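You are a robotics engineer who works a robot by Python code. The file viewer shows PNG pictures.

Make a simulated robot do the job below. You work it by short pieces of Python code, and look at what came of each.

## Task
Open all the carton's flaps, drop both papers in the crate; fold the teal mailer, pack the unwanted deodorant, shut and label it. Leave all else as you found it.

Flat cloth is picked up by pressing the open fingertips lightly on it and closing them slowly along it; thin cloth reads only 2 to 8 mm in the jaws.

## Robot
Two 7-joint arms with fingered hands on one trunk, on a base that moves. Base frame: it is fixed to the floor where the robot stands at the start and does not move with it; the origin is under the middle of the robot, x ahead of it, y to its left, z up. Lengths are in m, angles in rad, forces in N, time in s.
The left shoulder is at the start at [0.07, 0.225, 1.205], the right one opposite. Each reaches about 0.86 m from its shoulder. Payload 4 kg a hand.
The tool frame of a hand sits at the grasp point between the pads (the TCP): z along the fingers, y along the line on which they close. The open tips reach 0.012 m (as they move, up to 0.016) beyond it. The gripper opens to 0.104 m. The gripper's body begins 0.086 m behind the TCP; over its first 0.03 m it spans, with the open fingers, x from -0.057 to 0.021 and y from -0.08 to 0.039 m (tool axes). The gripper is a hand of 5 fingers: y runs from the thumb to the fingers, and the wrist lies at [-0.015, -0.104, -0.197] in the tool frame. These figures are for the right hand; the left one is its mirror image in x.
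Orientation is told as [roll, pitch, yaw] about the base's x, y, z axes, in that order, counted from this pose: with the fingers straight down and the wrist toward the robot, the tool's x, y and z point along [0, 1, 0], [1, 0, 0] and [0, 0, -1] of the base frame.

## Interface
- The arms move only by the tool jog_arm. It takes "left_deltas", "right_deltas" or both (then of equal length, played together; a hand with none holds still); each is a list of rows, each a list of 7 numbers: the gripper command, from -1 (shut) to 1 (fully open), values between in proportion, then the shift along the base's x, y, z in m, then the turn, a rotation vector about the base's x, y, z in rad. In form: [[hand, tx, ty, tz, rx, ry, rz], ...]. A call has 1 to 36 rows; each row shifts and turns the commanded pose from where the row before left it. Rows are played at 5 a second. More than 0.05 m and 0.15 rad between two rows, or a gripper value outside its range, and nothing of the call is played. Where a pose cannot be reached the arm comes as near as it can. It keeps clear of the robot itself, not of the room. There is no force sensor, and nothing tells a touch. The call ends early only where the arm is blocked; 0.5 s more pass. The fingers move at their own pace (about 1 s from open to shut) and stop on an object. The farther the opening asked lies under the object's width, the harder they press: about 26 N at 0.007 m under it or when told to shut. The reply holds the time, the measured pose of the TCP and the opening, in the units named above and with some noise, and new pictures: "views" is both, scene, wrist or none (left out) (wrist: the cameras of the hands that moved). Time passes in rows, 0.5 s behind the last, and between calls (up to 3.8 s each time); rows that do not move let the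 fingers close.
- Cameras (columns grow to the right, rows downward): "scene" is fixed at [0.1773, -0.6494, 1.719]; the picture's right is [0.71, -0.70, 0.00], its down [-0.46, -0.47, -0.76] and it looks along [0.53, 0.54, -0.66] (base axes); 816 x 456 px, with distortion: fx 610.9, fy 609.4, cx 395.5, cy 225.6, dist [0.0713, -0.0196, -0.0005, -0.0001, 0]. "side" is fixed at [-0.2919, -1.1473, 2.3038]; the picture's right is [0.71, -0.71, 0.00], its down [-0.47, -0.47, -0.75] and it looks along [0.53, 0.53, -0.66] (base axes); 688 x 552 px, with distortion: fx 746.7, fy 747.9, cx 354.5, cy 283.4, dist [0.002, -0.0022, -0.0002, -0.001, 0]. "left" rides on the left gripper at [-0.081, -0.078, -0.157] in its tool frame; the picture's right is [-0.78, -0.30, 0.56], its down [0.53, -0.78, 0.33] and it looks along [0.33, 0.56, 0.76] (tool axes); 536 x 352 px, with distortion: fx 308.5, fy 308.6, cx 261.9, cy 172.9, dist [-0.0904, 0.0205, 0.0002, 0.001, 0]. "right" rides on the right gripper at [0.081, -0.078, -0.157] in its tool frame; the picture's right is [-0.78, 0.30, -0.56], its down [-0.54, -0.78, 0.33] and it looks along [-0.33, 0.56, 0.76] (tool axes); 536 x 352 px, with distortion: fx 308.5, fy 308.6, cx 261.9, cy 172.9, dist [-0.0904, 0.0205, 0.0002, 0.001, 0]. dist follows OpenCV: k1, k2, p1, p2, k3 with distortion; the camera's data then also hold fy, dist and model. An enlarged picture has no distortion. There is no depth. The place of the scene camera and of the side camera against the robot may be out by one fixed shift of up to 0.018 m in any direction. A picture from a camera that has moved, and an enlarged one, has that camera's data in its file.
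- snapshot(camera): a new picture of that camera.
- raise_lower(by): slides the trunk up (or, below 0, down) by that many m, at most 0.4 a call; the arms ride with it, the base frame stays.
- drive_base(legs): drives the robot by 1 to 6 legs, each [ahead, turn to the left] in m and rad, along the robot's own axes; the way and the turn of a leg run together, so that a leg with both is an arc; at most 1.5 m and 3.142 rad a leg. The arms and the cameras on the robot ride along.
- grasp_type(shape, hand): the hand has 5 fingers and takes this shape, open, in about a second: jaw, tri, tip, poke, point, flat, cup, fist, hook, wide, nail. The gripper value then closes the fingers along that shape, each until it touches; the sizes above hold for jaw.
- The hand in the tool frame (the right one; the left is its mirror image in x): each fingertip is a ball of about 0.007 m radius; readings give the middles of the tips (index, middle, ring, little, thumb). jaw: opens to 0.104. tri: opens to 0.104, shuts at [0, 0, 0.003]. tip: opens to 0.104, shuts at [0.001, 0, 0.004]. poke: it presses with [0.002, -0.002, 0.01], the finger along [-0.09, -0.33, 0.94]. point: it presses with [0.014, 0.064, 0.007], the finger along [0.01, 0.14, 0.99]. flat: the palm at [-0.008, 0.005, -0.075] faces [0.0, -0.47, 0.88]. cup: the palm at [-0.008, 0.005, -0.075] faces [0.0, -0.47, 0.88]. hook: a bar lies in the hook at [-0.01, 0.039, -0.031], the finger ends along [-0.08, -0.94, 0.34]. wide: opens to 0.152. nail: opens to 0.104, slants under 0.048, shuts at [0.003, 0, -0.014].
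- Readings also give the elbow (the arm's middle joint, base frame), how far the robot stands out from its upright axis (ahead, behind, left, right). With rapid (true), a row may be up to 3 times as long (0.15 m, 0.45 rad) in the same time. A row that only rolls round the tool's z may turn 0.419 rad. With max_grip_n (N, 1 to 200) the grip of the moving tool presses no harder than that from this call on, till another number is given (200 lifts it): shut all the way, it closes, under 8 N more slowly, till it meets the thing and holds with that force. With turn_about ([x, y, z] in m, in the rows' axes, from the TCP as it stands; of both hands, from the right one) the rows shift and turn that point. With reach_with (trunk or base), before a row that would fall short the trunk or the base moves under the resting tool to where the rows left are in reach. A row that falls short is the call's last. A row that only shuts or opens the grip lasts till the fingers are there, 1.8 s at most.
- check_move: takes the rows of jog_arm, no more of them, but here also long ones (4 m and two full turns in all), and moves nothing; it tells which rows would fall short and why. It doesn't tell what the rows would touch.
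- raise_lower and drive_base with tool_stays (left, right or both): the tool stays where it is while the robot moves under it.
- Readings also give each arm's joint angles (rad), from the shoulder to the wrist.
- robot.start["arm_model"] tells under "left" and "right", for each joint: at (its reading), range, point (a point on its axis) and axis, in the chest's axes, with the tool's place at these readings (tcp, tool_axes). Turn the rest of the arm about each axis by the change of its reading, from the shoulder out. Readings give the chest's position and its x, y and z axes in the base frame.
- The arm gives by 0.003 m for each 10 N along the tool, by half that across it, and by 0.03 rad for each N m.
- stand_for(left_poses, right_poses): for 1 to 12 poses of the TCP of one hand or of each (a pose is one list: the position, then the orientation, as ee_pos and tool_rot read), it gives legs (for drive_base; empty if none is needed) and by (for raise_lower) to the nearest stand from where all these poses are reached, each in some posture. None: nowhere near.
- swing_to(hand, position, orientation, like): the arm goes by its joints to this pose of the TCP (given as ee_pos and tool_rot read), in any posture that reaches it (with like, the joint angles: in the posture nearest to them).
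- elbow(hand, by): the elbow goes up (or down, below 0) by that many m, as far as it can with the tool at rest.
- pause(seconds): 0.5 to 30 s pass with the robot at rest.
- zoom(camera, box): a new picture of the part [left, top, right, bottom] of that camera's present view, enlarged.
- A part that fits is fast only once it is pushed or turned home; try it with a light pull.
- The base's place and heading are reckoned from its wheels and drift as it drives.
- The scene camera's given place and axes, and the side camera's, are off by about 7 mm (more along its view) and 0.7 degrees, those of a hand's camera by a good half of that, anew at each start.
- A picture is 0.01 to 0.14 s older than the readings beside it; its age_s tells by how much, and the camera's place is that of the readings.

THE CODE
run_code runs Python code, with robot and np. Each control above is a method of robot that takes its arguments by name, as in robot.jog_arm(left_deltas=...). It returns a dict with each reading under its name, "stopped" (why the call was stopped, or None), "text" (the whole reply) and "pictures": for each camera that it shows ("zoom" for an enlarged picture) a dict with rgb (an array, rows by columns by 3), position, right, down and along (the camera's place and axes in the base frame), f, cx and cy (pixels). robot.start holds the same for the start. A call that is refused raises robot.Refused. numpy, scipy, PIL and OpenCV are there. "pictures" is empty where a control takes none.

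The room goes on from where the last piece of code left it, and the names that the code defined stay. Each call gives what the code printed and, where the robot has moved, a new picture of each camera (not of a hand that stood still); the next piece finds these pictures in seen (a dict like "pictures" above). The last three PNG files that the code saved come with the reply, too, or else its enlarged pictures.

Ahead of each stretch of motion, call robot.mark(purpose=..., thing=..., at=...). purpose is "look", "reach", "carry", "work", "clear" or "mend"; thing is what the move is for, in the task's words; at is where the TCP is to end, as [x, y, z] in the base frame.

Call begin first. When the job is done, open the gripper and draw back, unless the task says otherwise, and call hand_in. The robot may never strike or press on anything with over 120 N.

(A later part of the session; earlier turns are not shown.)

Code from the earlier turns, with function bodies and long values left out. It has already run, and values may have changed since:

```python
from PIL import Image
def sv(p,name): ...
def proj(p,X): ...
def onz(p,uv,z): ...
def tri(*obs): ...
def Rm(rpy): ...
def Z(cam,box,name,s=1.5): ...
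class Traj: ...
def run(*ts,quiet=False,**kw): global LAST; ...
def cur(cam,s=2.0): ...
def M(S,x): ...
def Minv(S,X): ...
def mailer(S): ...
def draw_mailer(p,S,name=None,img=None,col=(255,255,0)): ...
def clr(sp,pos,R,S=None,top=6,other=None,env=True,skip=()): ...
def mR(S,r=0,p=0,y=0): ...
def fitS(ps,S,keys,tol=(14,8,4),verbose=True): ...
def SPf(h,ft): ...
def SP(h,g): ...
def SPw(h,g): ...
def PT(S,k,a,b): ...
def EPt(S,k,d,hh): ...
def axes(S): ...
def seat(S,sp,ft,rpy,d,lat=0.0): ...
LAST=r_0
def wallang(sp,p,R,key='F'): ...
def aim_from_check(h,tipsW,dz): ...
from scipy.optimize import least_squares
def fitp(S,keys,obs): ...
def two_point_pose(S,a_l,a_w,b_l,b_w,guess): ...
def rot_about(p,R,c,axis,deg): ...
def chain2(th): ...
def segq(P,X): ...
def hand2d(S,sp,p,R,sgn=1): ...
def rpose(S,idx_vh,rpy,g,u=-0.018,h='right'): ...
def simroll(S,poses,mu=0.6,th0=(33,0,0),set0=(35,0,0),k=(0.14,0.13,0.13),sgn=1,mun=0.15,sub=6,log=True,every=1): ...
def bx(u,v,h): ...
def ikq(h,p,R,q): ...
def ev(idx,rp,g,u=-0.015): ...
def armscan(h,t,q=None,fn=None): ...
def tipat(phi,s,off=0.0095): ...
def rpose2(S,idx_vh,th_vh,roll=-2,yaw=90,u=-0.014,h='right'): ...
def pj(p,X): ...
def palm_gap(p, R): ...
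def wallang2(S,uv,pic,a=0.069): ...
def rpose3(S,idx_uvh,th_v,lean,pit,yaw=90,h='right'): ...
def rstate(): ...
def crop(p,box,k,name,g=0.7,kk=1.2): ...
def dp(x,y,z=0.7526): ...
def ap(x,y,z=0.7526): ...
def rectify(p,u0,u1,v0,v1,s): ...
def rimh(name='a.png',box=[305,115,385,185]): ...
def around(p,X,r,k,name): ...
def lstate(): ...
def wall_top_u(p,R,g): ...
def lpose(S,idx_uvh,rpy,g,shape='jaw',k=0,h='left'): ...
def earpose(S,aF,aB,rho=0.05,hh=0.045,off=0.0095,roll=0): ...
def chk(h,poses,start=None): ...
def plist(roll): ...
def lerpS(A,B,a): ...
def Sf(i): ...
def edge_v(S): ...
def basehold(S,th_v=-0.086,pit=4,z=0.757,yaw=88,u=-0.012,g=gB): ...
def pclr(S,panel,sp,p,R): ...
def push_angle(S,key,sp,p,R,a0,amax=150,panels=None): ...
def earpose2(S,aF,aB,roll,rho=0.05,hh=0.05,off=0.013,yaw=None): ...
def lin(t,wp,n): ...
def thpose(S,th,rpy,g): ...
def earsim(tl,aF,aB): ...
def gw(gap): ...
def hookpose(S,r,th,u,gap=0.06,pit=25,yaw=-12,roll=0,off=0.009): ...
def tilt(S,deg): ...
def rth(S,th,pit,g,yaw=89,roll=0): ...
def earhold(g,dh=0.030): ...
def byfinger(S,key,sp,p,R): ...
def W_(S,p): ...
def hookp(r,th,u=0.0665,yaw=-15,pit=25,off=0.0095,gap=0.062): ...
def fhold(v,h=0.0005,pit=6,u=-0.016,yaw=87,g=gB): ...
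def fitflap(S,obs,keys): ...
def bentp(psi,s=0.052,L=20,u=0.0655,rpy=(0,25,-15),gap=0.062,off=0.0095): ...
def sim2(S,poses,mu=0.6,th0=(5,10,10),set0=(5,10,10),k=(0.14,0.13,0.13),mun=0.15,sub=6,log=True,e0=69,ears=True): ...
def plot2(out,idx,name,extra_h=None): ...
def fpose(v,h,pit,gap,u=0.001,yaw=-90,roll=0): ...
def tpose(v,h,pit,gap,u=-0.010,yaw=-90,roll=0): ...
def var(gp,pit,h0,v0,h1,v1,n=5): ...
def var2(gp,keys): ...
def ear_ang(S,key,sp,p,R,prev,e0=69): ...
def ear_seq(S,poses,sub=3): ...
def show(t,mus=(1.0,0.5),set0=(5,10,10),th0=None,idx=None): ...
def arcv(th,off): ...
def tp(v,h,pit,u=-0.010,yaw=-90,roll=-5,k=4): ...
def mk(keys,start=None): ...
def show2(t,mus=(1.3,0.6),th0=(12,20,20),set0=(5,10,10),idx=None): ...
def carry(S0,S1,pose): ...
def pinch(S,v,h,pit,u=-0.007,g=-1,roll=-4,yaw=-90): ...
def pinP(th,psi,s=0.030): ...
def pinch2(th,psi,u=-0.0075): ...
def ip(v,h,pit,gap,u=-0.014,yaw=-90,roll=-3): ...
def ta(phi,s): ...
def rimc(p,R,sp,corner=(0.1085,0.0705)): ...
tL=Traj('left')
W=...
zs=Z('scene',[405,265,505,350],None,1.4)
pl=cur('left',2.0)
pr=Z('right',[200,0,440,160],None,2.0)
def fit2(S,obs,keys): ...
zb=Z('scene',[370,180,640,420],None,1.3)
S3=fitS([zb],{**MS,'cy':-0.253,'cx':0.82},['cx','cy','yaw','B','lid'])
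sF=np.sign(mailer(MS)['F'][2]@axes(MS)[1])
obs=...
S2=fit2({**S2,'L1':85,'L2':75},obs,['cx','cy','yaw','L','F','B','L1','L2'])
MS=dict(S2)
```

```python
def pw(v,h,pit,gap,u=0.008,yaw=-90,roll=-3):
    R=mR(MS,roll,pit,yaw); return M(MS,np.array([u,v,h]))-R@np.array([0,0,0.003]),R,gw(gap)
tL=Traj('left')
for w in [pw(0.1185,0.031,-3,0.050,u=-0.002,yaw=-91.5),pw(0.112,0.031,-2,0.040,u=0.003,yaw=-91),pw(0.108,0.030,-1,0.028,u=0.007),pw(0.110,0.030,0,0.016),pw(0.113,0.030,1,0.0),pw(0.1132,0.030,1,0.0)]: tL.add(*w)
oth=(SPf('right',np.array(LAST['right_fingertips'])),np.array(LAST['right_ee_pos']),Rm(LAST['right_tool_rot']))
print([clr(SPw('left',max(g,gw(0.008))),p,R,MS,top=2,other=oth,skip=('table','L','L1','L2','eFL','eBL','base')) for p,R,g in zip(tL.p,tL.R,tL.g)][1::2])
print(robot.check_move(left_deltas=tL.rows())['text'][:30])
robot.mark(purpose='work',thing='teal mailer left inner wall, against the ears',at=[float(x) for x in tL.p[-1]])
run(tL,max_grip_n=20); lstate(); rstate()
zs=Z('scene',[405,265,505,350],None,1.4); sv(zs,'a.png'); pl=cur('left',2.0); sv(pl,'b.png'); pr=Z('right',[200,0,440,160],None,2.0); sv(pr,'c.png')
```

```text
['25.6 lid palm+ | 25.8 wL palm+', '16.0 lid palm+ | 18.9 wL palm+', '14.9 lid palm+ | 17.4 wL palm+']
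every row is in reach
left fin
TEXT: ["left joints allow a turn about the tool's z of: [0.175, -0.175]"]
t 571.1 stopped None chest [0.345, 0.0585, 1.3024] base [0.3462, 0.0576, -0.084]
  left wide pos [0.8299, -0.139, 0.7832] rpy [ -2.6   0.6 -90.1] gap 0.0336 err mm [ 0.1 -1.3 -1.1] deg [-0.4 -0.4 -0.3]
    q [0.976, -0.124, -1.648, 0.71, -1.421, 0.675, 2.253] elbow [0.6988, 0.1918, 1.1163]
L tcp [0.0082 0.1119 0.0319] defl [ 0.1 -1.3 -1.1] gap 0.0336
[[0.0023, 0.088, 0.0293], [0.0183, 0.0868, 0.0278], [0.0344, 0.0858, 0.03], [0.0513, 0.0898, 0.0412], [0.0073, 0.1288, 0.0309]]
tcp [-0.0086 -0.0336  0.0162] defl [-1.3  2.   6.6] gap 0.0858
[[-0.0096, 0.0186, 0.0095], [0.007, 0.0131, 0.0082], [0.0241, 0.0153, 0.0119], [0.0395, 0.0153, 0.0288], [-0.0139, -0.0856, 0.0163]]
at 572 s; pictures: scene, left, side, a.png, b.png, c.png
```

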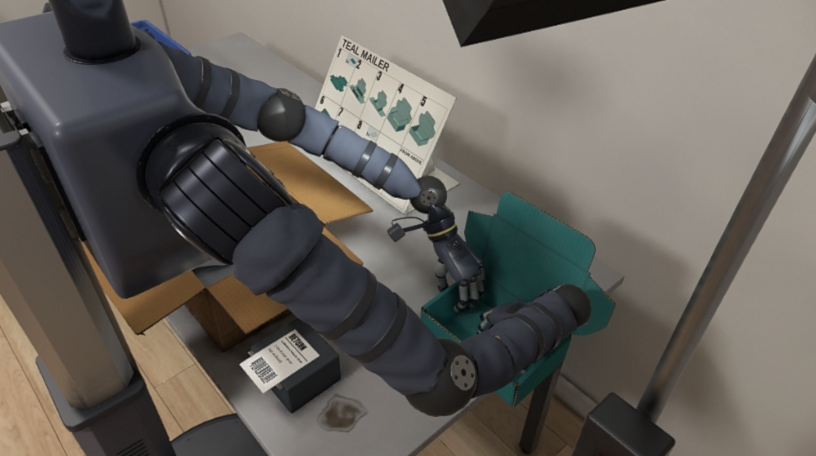

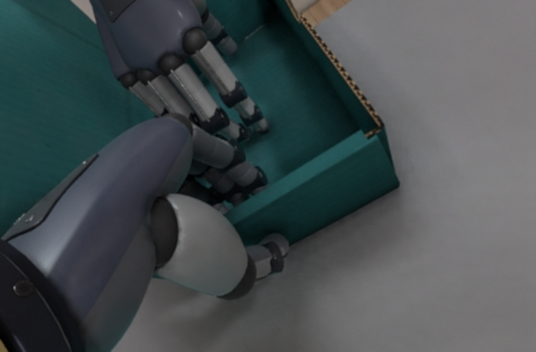

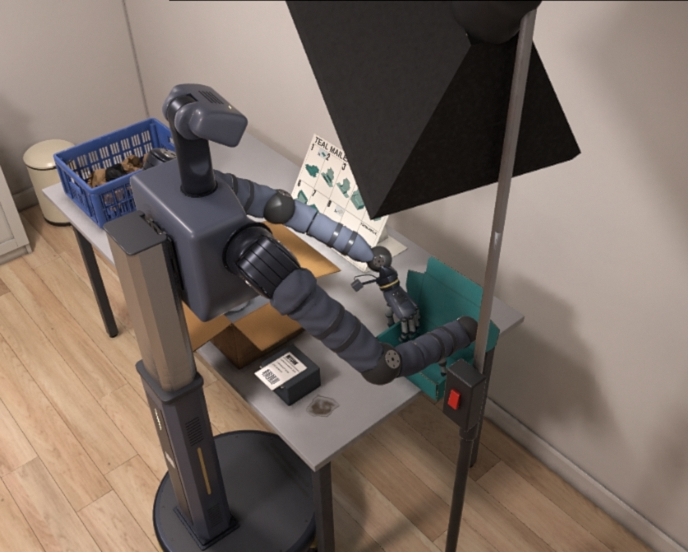

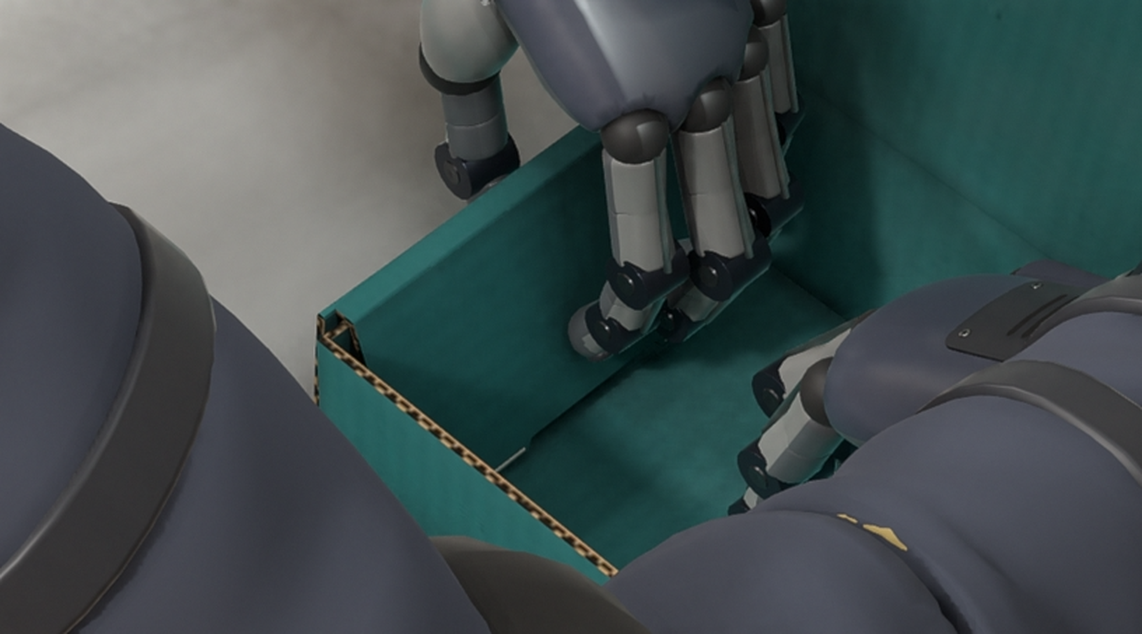

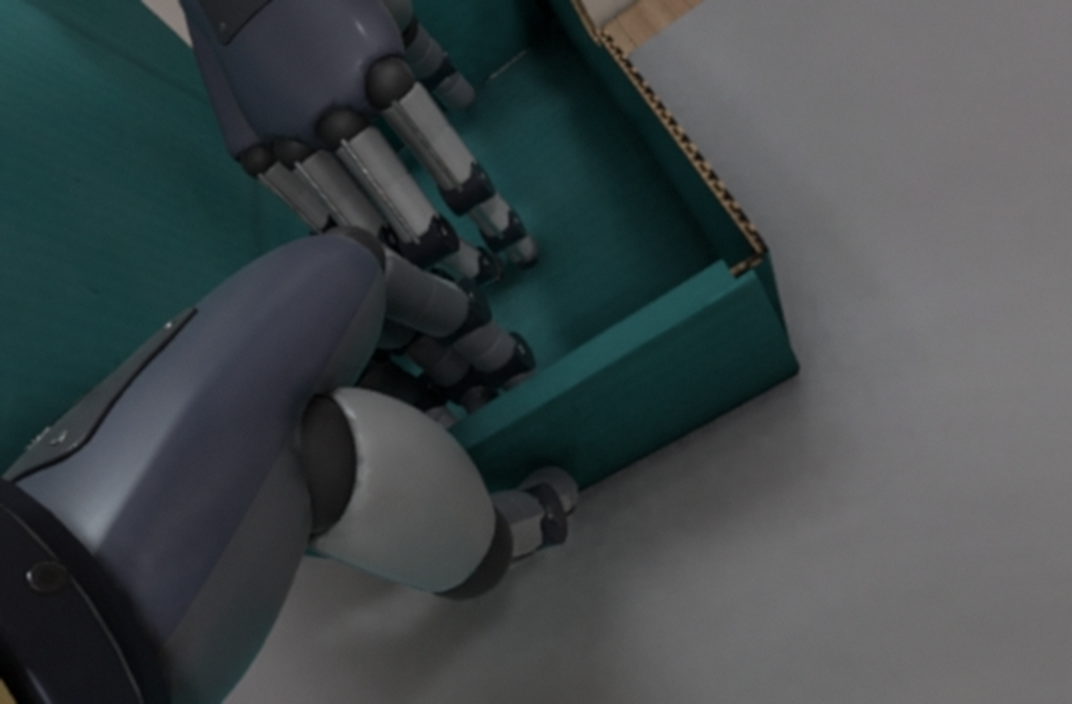

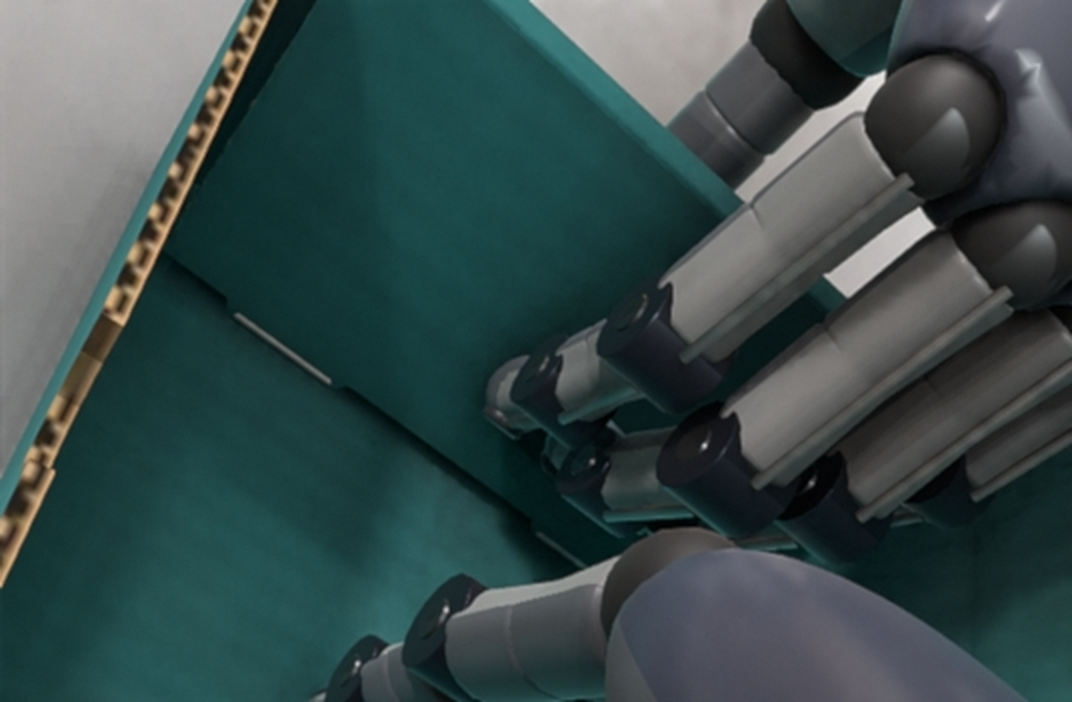

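```python
tL=Traj('left'); lin(tL,pw(0.111,0.030,1,0.0),1); tL.hold(3)
run(tL,max_grip_n=26); lstate(); rstate()
zs=Z('scene',[405,265,505,350],None,1.4); sv(zs,'a.png'); pr=Z('right',[200,0,440,160],None,2.0); sv(pr,'c.png')
```

```text
TEXT: ["left joints allow a turn about the tool's z of: [0.175, -0.175]"]
t 573.1 stopped None chest [0.3448, 0.0571, 1.3013] base [0.3462, 0.0576, -0.084]
  left wide pos [0.8302, -0.1392, 0.7831] rpy [ -2.6   0.6 -90.1] gap 0.0196 err mm [ 0.4  0.7 -1.2] deg [-0.4 -0.4 -0.3]
    q [0.976, -0.129, -1.646, 0.702, -1.417, 0.677, 2.248] elbow [0.696, 0.1915, 1.1196]
L tcp [0.0085 0.1117 0.0318] defl [ 0.4  0.7 -1.2] gap 0.0196
[[0.0024, 0.0944, 0.0279], [0.0185, 0.0927, 0.0269], [0.0355, 0.0935, 0.0308], [0.051, 0.0966, 0.0419], [0.008, 0.1224, 0.0306]]
tcp [-0.0074 -0.0352  0.0169] defl [-0.1  0.4  7.3] gap 0.0858
[[-0.0082, 0.017, 0.01], [0.0085, 0.0133, 0.0101], [0.0255, 0.0135, 0.0124], [0.041, 0.0135, 0.0293], [-0.0129, -0.0871, 0.0172]]
at 574 s; pictures: scene, left, side, a.png, c.png
```

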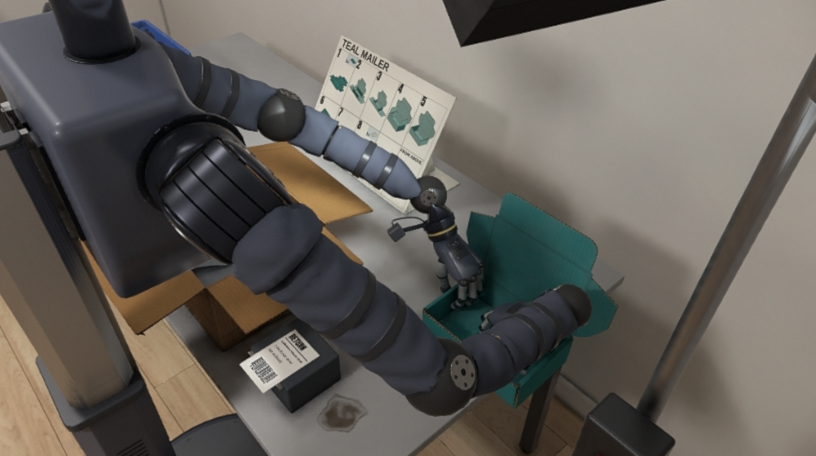

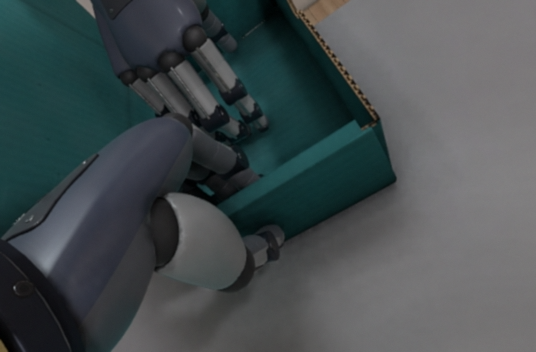

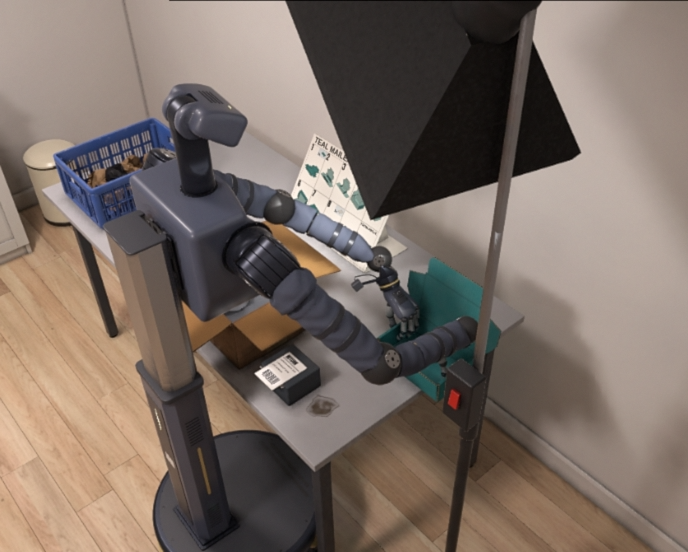

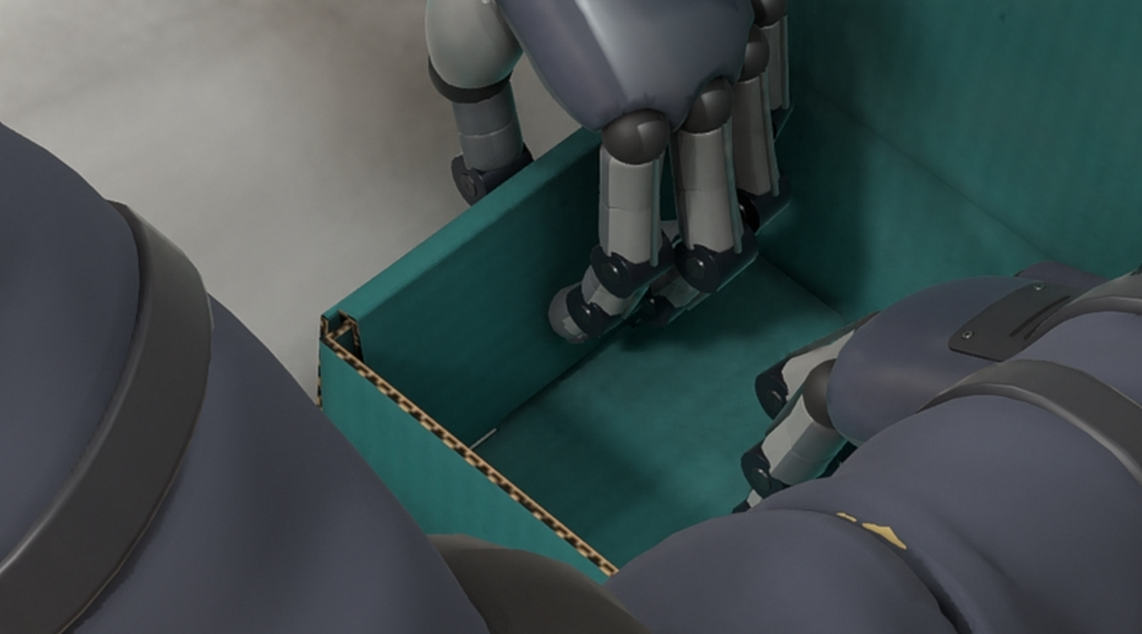

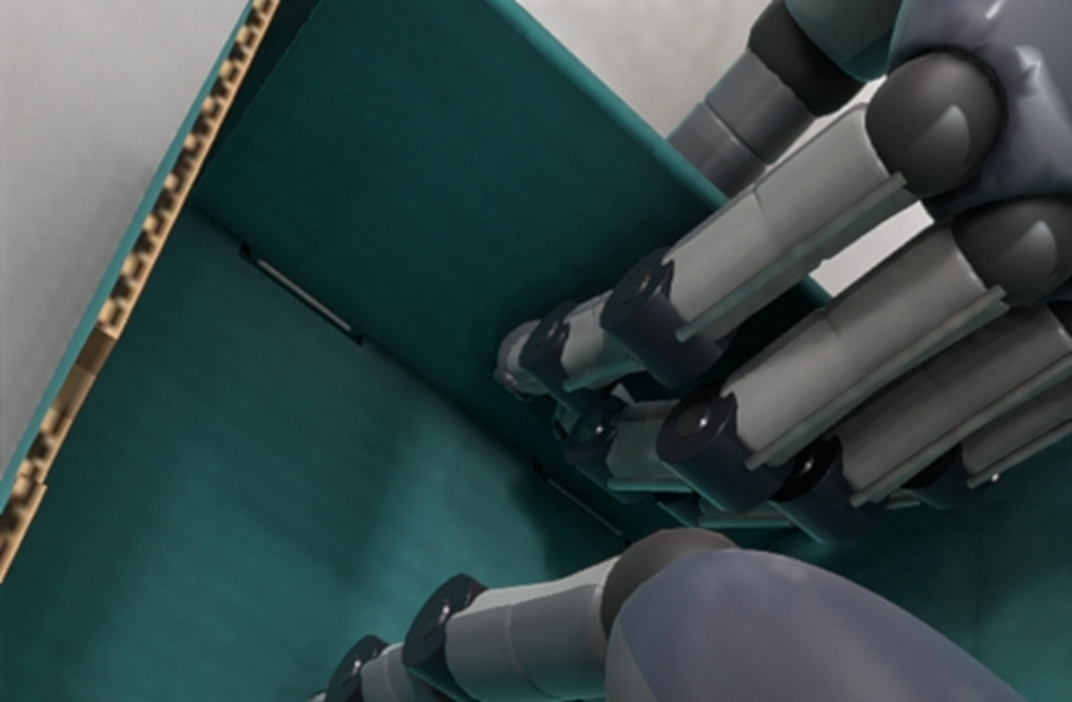

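```python
tL=Traj('left'); lin(tL,pw(0.1125,0.0325,0,0.0),2); tL.hold(2)
run(tL); lstate()
zs=Z('scene',[405,265,505,350],None,1.4); sv(zs,'a.png'); z2=Z('scene',[420,298,460,330],'b.png',1.4); pr=Z('right',[200,0,440,160],None,2.0); sv(pr,'c.png')
```

```text
TEXT: ["left joints allow a turn about the tool's z of: [0.175, -0.175]"]
t 574.9 stopped None chest [0.3458, 0.0578, 1.3019] base [0.3462, 0.0576, -0.084]
  left wide pos [0.8313, -0.137, 0.7852] rpy [ -2.9  -0.2 -90.1] gap 0.0104 err mm [ 1.5  1.4 -1.6] deg [-0.2 -0.1 -0.2]
    q [0.972, -0.108, -1.639, 0.73, -1.412, 0.667, 2.244] elbow [0.6958, 0.1953, 1.1152]
L tcp [0.0096 0.1139 0.0339] defl [ 1.5  1.4 -1.6] gap 0.0104
[[0.0032, 0.102, 0.031], [0.0213, 0.1015, 0.0308], [0.0361, 0.0995, 0.0329], [0.0535, 0.1009, 0.0444], [0.0089, 0.1199, 0.0329]]
at 575 s; pictures: scene, left, side, a.png, b.png, c.png
```

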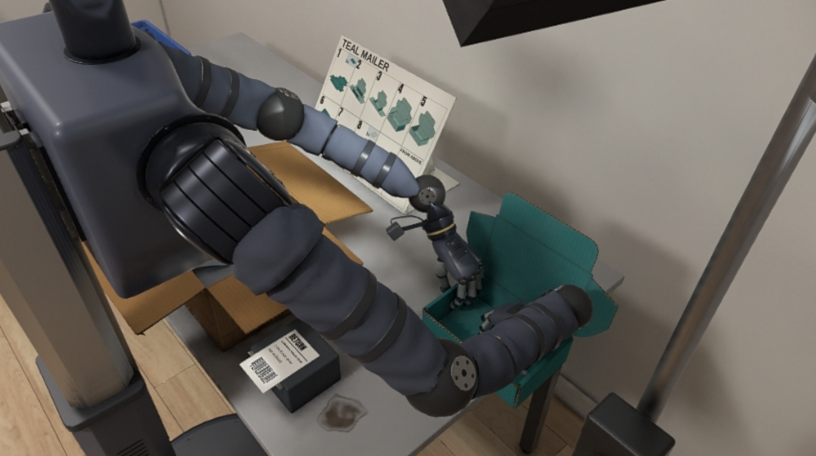

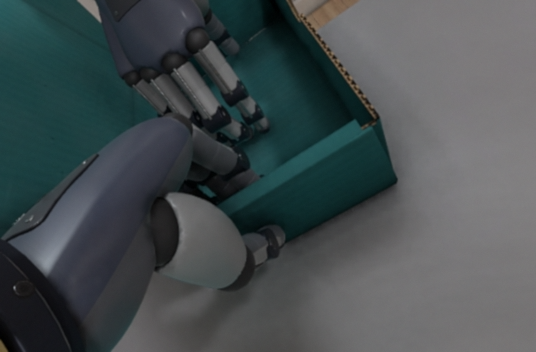

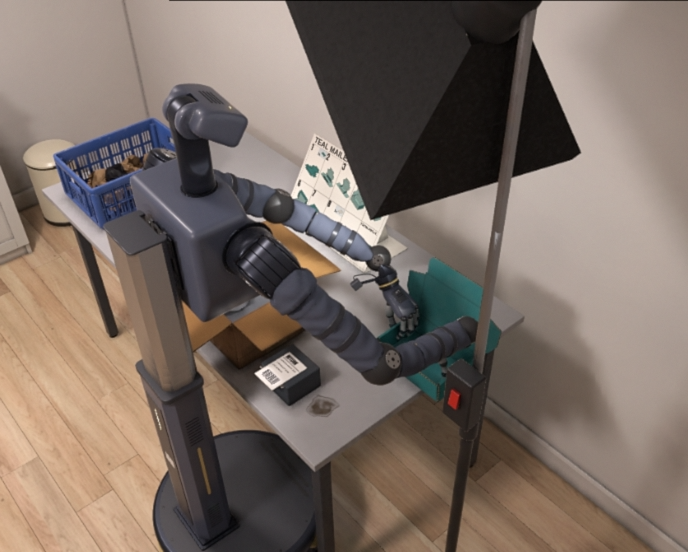

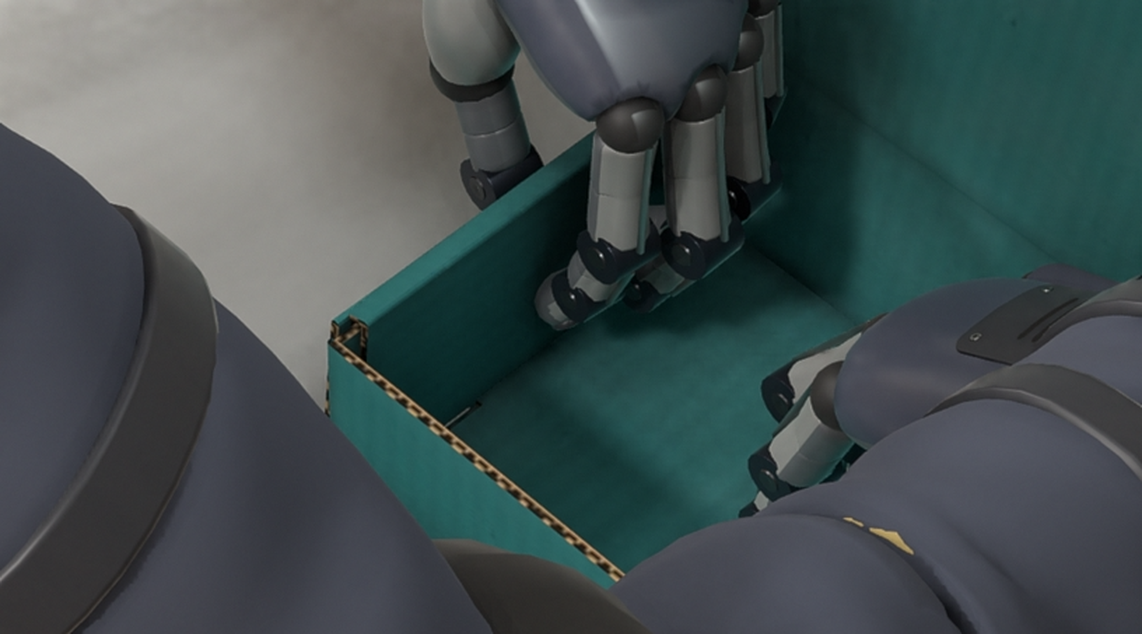

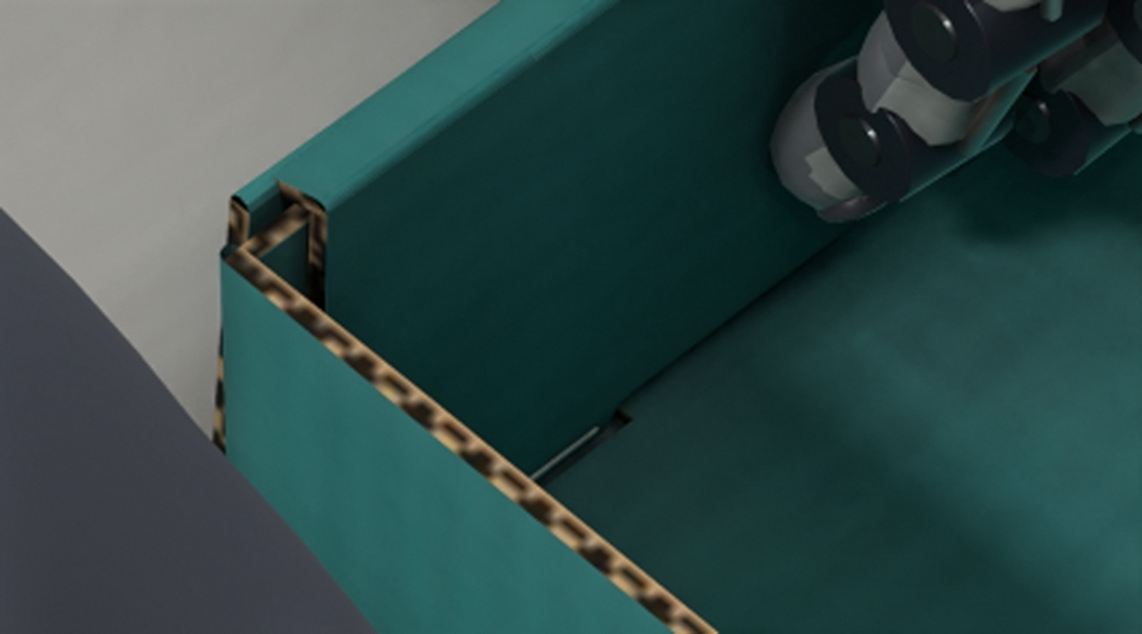

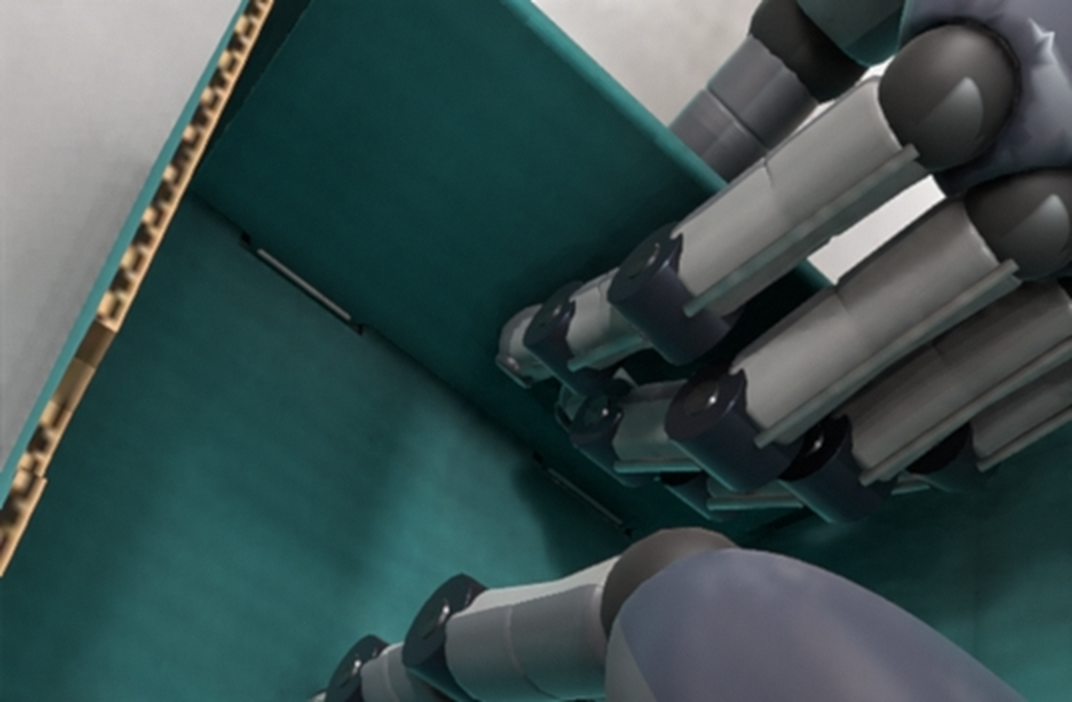

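```python
z2=Z('scene',[426,305,446,321],None,1.0); z3=Z('scene',[500,376,520,392],None,1.0)
pr2=Z('right',[245,45,295,82],None,1.5); pl2=Z('left',[225,10,285,55],None,1.5); pl3=Z('left',[340,105,395,145],None,1.5)
Image.fromarray(np.hstack([z2['rgb'],z3['rgb']])).save('a.png')
g_=lambda p:(255*(p['rgb']/255.)**0.6).astype(np.uint8)
Image.fromarray(np.hstack([g_(pr2),g_(pl2)])).save('b.png'); sv(pl3,'c.png')
```

```text
at 575 s; pictures: a.png, b.png, c.png
```

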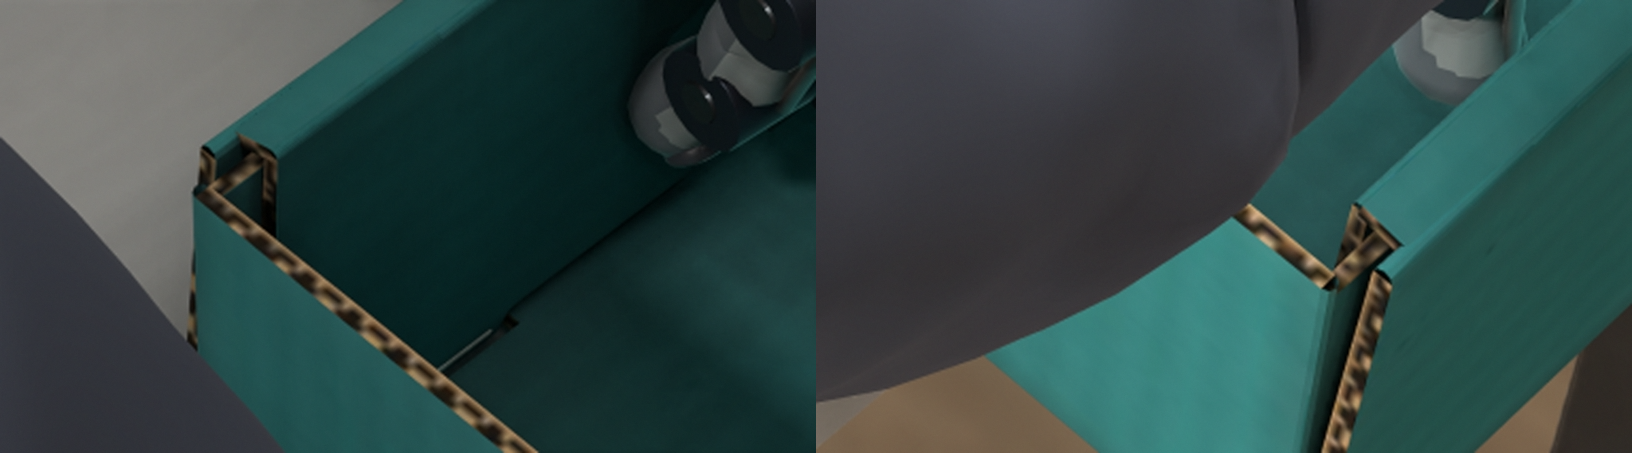

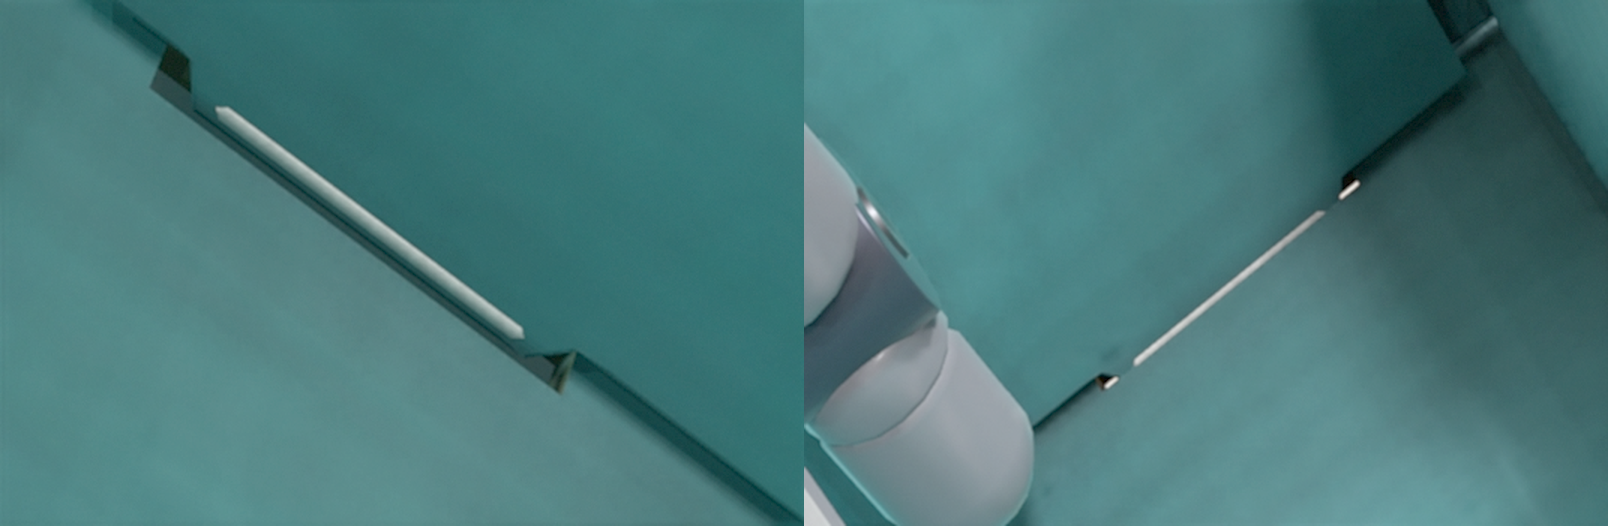

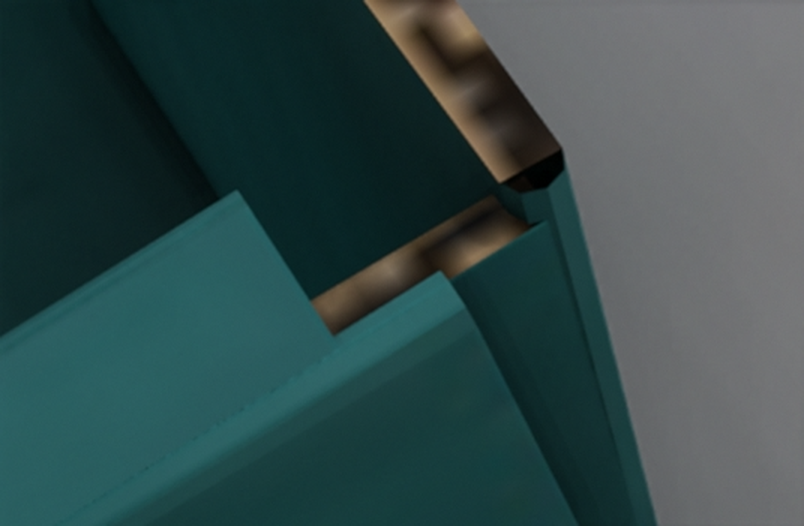

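```python
def rimtilt(pic,uv0,uv1,sgn,u=-0.0705):
    P=M(MS,np.array([u,sgn*0.113,0.07])); U_,V_,Z_=axes(MS); f=lambda X:np.array(proj(pic,X)).ravel()[:2]
    A=np.c_[f(P-sgn*V_*0.001)-f(P),f(P+Z_*0.001)-f(P)]; x=np.linalg.solve(A,np.array(uv1,float)-uv0); return np.round(x,2),round(float(np.degrees(np.arctan2(x[1],x[0]))),1)
print(rimtilt(z2,(238,135),(272,151),1), rimtilt(z3,(583,240),(545,205),-1))
k=3
a=np.array(Image.fromarray(z2['rgb'][110:230,180:300]).resize((720,720),Image.BICUBIC)); b=np.array(Image.fromarray(z3['rgb'][185:305,490:610]).resize((720,720),Image.BICUBIC))
Image.fromarray(np.hstack([a,b])).save('a.png')
```

```text
(array([5.67, 1.86]), 18.2) (array([5.35, 0.85]), 9.0)
at 575 s; pictures: a.png
```

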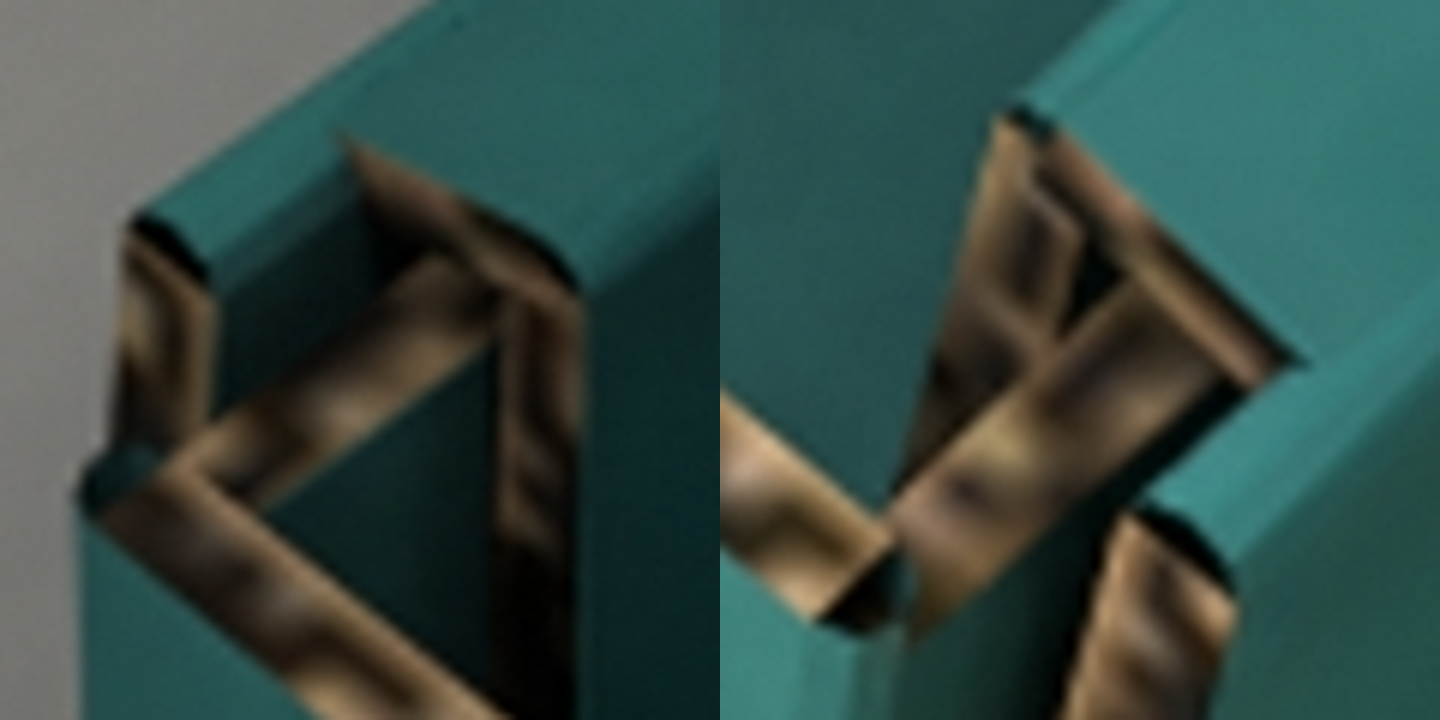

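```python
print(rimtilt(z2,(180+340/6,110+130/6),(180+545/6,110+240/6),1), rimtilt(z3,(490+585/6,185+362/6),(490+338/6,185+125/6),-1))
tL=Traj('left'); lin(tL,pw(0.1115,0.024,11,0.0,u=0.009),4); tL.hold(1)
print(robot.check_move(left_deltas=tL.rows())['text'][:120])
ftm=np.array(LAST['left_fingertips']); print(clr(SPf('left',ftm),tL.p[-1],tL.R[-1],MS,top=3,other=oth,skip=('L','L1','L2','eFL','eBL')))
robot.mark(purpose='work',thing='teal mailer left tabs into their slots',at=[float(x) for x in tL.p[-1]])
run(tL); lstate()
def look_rim():
    z2=Z('scene',[426,305,446,321],None,1.0); pr2=Z('right',[245,45,295,82],None,1.5)
    a=np.array(Image.fromarray(z2['rgb'][100:240,160:300]).resize((840,840),Image.BICUBIC)); b=np.zeros((840,804,3),np.uint8); b[:pr2['rgb'].shape[0]]=g_(pr2)
    Image.fromarray(np.hstack([a,b])).save('a.png'); return z2,pr2
z2,pr2=look_rim()
```

```text
(array([5.72, 1.47]), 14.5) (array([5.84, 1.17]), 11.3)
every row is in reach
left fingertips at the last pose, as now bent (base frame): [[0.825, -0.152, 0.773], [0.842, -0.15
10.0 base midN+ | 10.4 base idxN+ | 11.6 base ringN+
TEXT: ["left joints allow a turn about the tool's z of: [0.0, -0.175]"]
t 576.5 stopped None chest [0.3445, 0.0585, 1.3022] base [0.3462, 0.0576, -0.084]
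  left wide pos [0.8317, -0.1403, 0.7827] rpy [ -2.8  10.  -90.1] gap 0.0108 err mm [ 0.9 -0.4  4.5] deg [-1.  -0.2 -0.2]
    q [1.012, -0.274, -1.716, 0.51, -1.454, 0.789, 2.32] elbow [0.6868, 0.1447, 1.133]
L tcp [0.01   0.1106 0.0314] defl [ 0.9 -0.4  4.5] gap 0.0108
[[0.0025, 0.1001, 0.0263], [0.0202, 0.0987, 0.0262], [0.0372, 0.0981, 0.0286], [0.0529, 0.0969, 0.0402], [0.0086, 0.1185, 0.0323]]
at 577 s; pictures: scene, left, side, a.png
```

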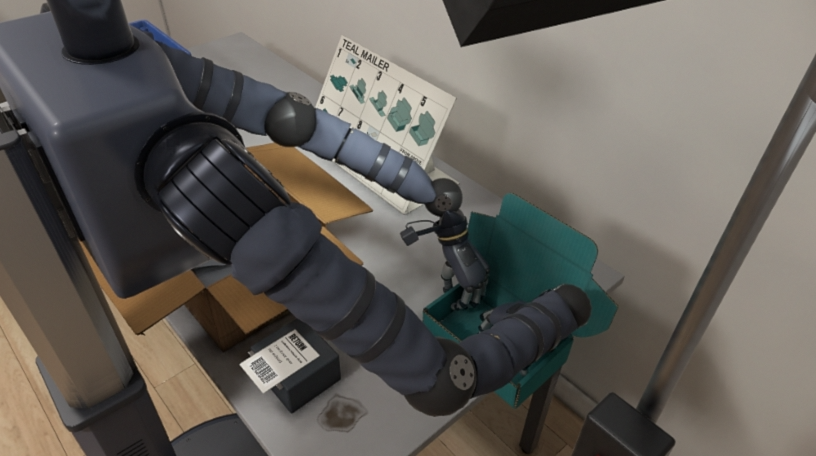

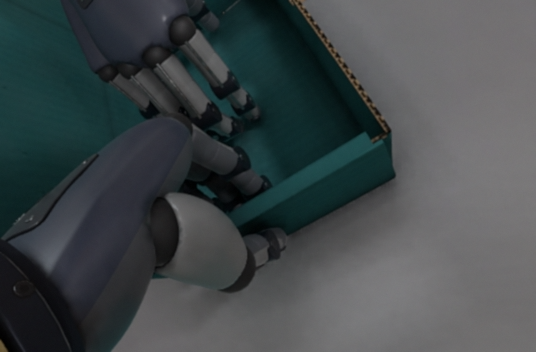

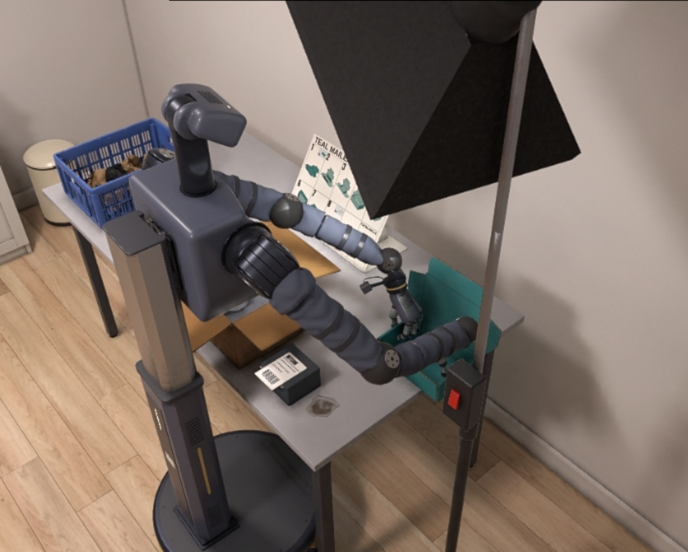

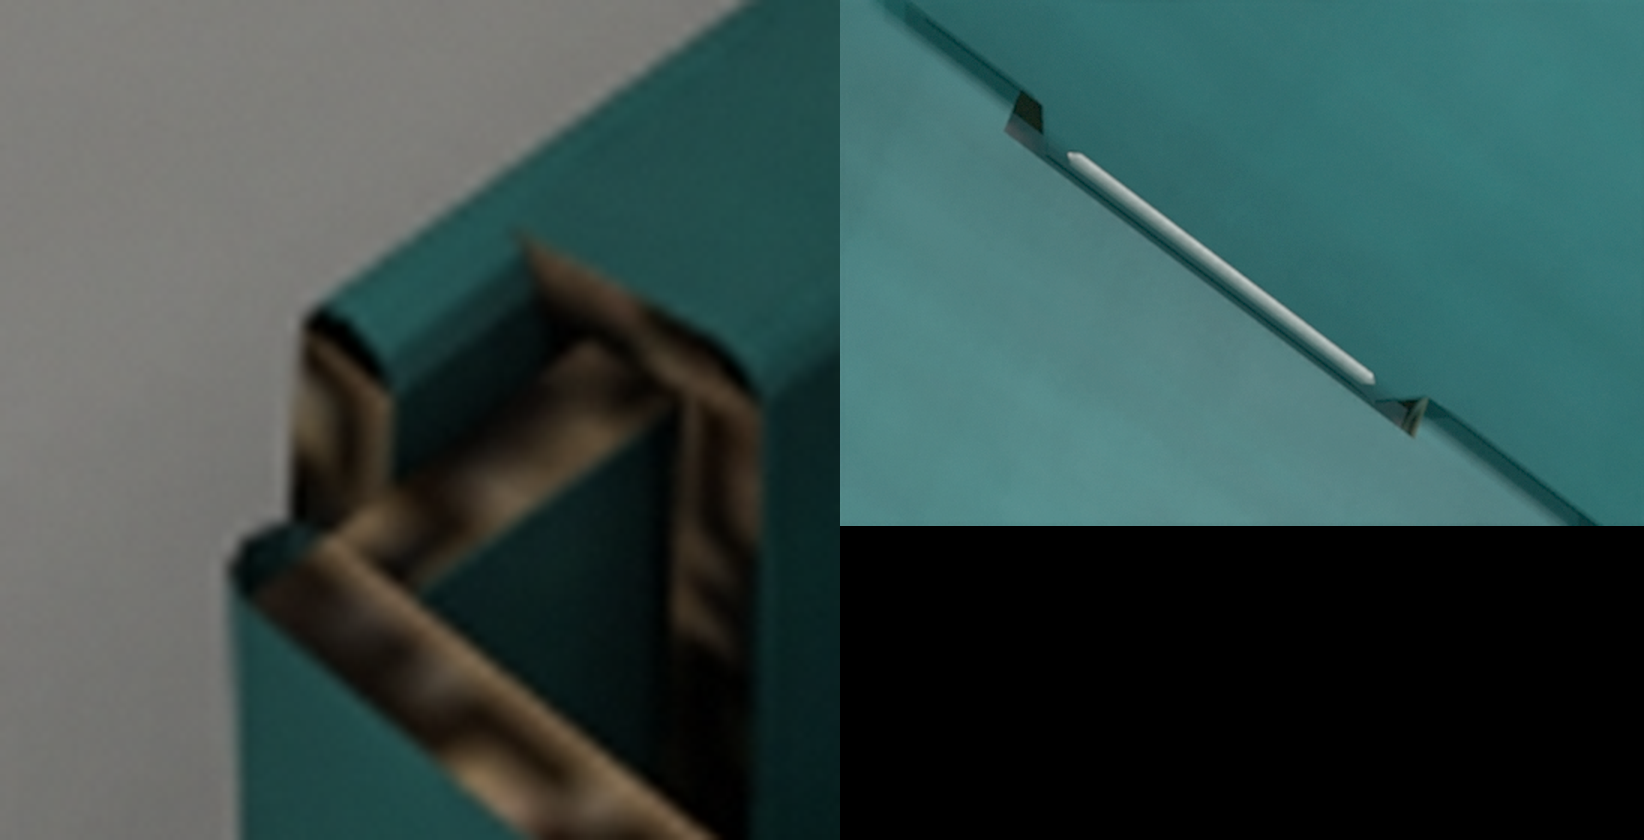

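```python
print(rimtilt(z2,(160+522/6,100+232/6),(160+735/6,100+355/6),1))
print(LAST['text'][:1800])
pl2=Z('left',[205,0,265,40],None,1.5); Image.fromarray(g_(pl2)).save('b.png')
```

```text
(array([5.96, 1.28]), 12.1)
time_s: 576.5
left_ee_pos: [0.8317, -0.1403, 0.7827]
left_tool_rot: [-0.049, 0.174, -1.572]
left_finger_gap: 0.0108
left_shape: wide
left_fingertips: [[-0.0073, 0.0112, 0.0036], [0.0104, 0.0125, 0.0026], [0.0272, 0.0127, -0.0007], [0.0423, 0.0118, -0.0131], [-0.0014, -0.008, 0.0006]]
left_joint angles: [1.012, -0.274, -1.716, 0.51, -1.454, 0.789, 2.32]
left_elbow: [0.6868, 0.1447, 1.133]
right_ee_pos: [0.8142, -0.2873, 0.7687]
right_tool_rot: [-0.003, 0.075, 1.468]
right_finger_gap: 0.0879
right_shape: jaw
right_fingertips: [[0.0062, 0.0522, 0.003], [-0.0106, 0.054, 0.0042], [-0.0277, 0.0521, 0.0007], [-0.0431, 0.0524, -0.0162], [0.0001, -0.0521, 0.0036]]
right_joint angles: [0.497, 0.63, -0.604, 1.044, 1.405, -1.272, -1.621]
right_elbow: [0.5277, -0.366, 1.0692]
left joints allow a turn about the tool's z of: [0.0, -0.175]
trunk travel left (down, up): [-0.796, 0.144]
robot x, y, heading: [0.3462, 0.0576, -0.084]
stands out: [0.577, 0.27, 0.308, 0.487]
chest position: [0.3445, 0.0585, 1.3022]
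chest axes: [[0.9965, -0.084, 0.0017], [0.084, 0.9965, -0.001], [-0.0016, 0.0011, 1.0]]
at 577 s; pictures: b.png
```

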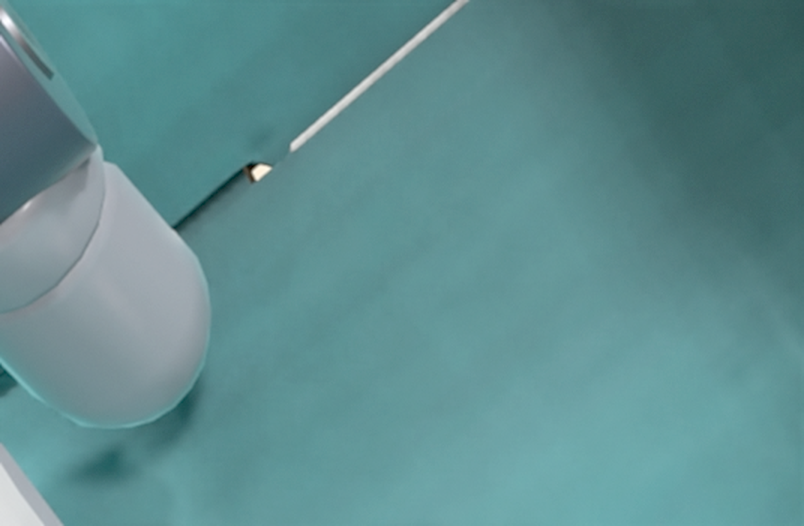

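```python
pl=cur('left',2.0); zs=Z('scene',[405,265,505,350],None,1.4)
othL=(SPf('left',np.array(LAST['left_fingertips'])),np.array(LAST['left_ee_pos']),Rm(LAST['left_tool_rot']))
for yaw,roll,pit,u in ((30,0,0,-0.056),(45,-4,0,-0.056),(60,-10,0,-0.058),(45,-4,8,-0.058),(20,0,8,-0.056),(75,-15,0,-0.060)):
    p,R,g=lpose(MS,(u,0.110,0.080),(roll,pit,yaw),0.3,'jaw',k=0,h='right'); t=Traj('right'); t.by([0,0,0.09]); t.via([(p,R,g)])
    print(yaw,roll,pit,clr(SP('right',g),p,R,{**MS,'L1':78,'L2':102},top=5,other=othL),'|',robot.check_move(right_deltas=t.rows())['text'][:90].replace('\n',' '))
draw_mailer(zs,{**MS,'L1':78,'L2':102},'a.png'); draw_mailer(pl,{**MS,'L1':78,'L2':102},'b.png')
```

```text
30 0 0 0.7 L1 idxN- | 0.7 L2 idxN+ | 2.4 L idxN+ | 2.5 L1 idx3- | 2.5 L2 idx3+ | every row is in reach right fingertips at the last pose, as now bent (base frame): [[0.774
45 -4 0 1.3 L1 idxN- | 1.4 L2 idxN+ | 1.9 other lit2+ | 2.1 L idxN+ | 2.5 L1 idx3- | every row is in reach right fingertips at the last pose, as now bent (base frame): [[0.772
60 -10 0 1.6 L1 idxN- | 2.0 L idxN+ | 2.0 other lit2+ | 2.5 L1 idx3- | 2.5 L2 idx3+ | every row is in reach right fingertips at the last pose, as now bent (base frame): [[0.768
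45 -4 8 0.0 other lit2+ | 0.5 L1 idxN- | 0.5 L2 idxN+ | 1.8 L idxN+ | 1.8 other lit3+ | every row is in reach right fingertips at the last pose, as now bent (base frame): [[0.77,
20 0 8 0.3 L1 idxN- | 0.3 L2 idxN- | 2.2 L idxN+ | 2.5 L1 idx3- | 2.5 L2 idx3+ | every row is in reach right fingertips at the last pose, as now bent (base frame): [[0.774
75 -15 0 1.5 L1 idxN- | 1.9 L idxN+ | 2.5 L1 idx3- | 2.5 L2 idx3+ | 3.4 L1 midN- | every row is in reach right fingertips at the last pose, as now bent (base frame): [[0.763
at 577 s; pictures: scene, side, a.png, b.png
```

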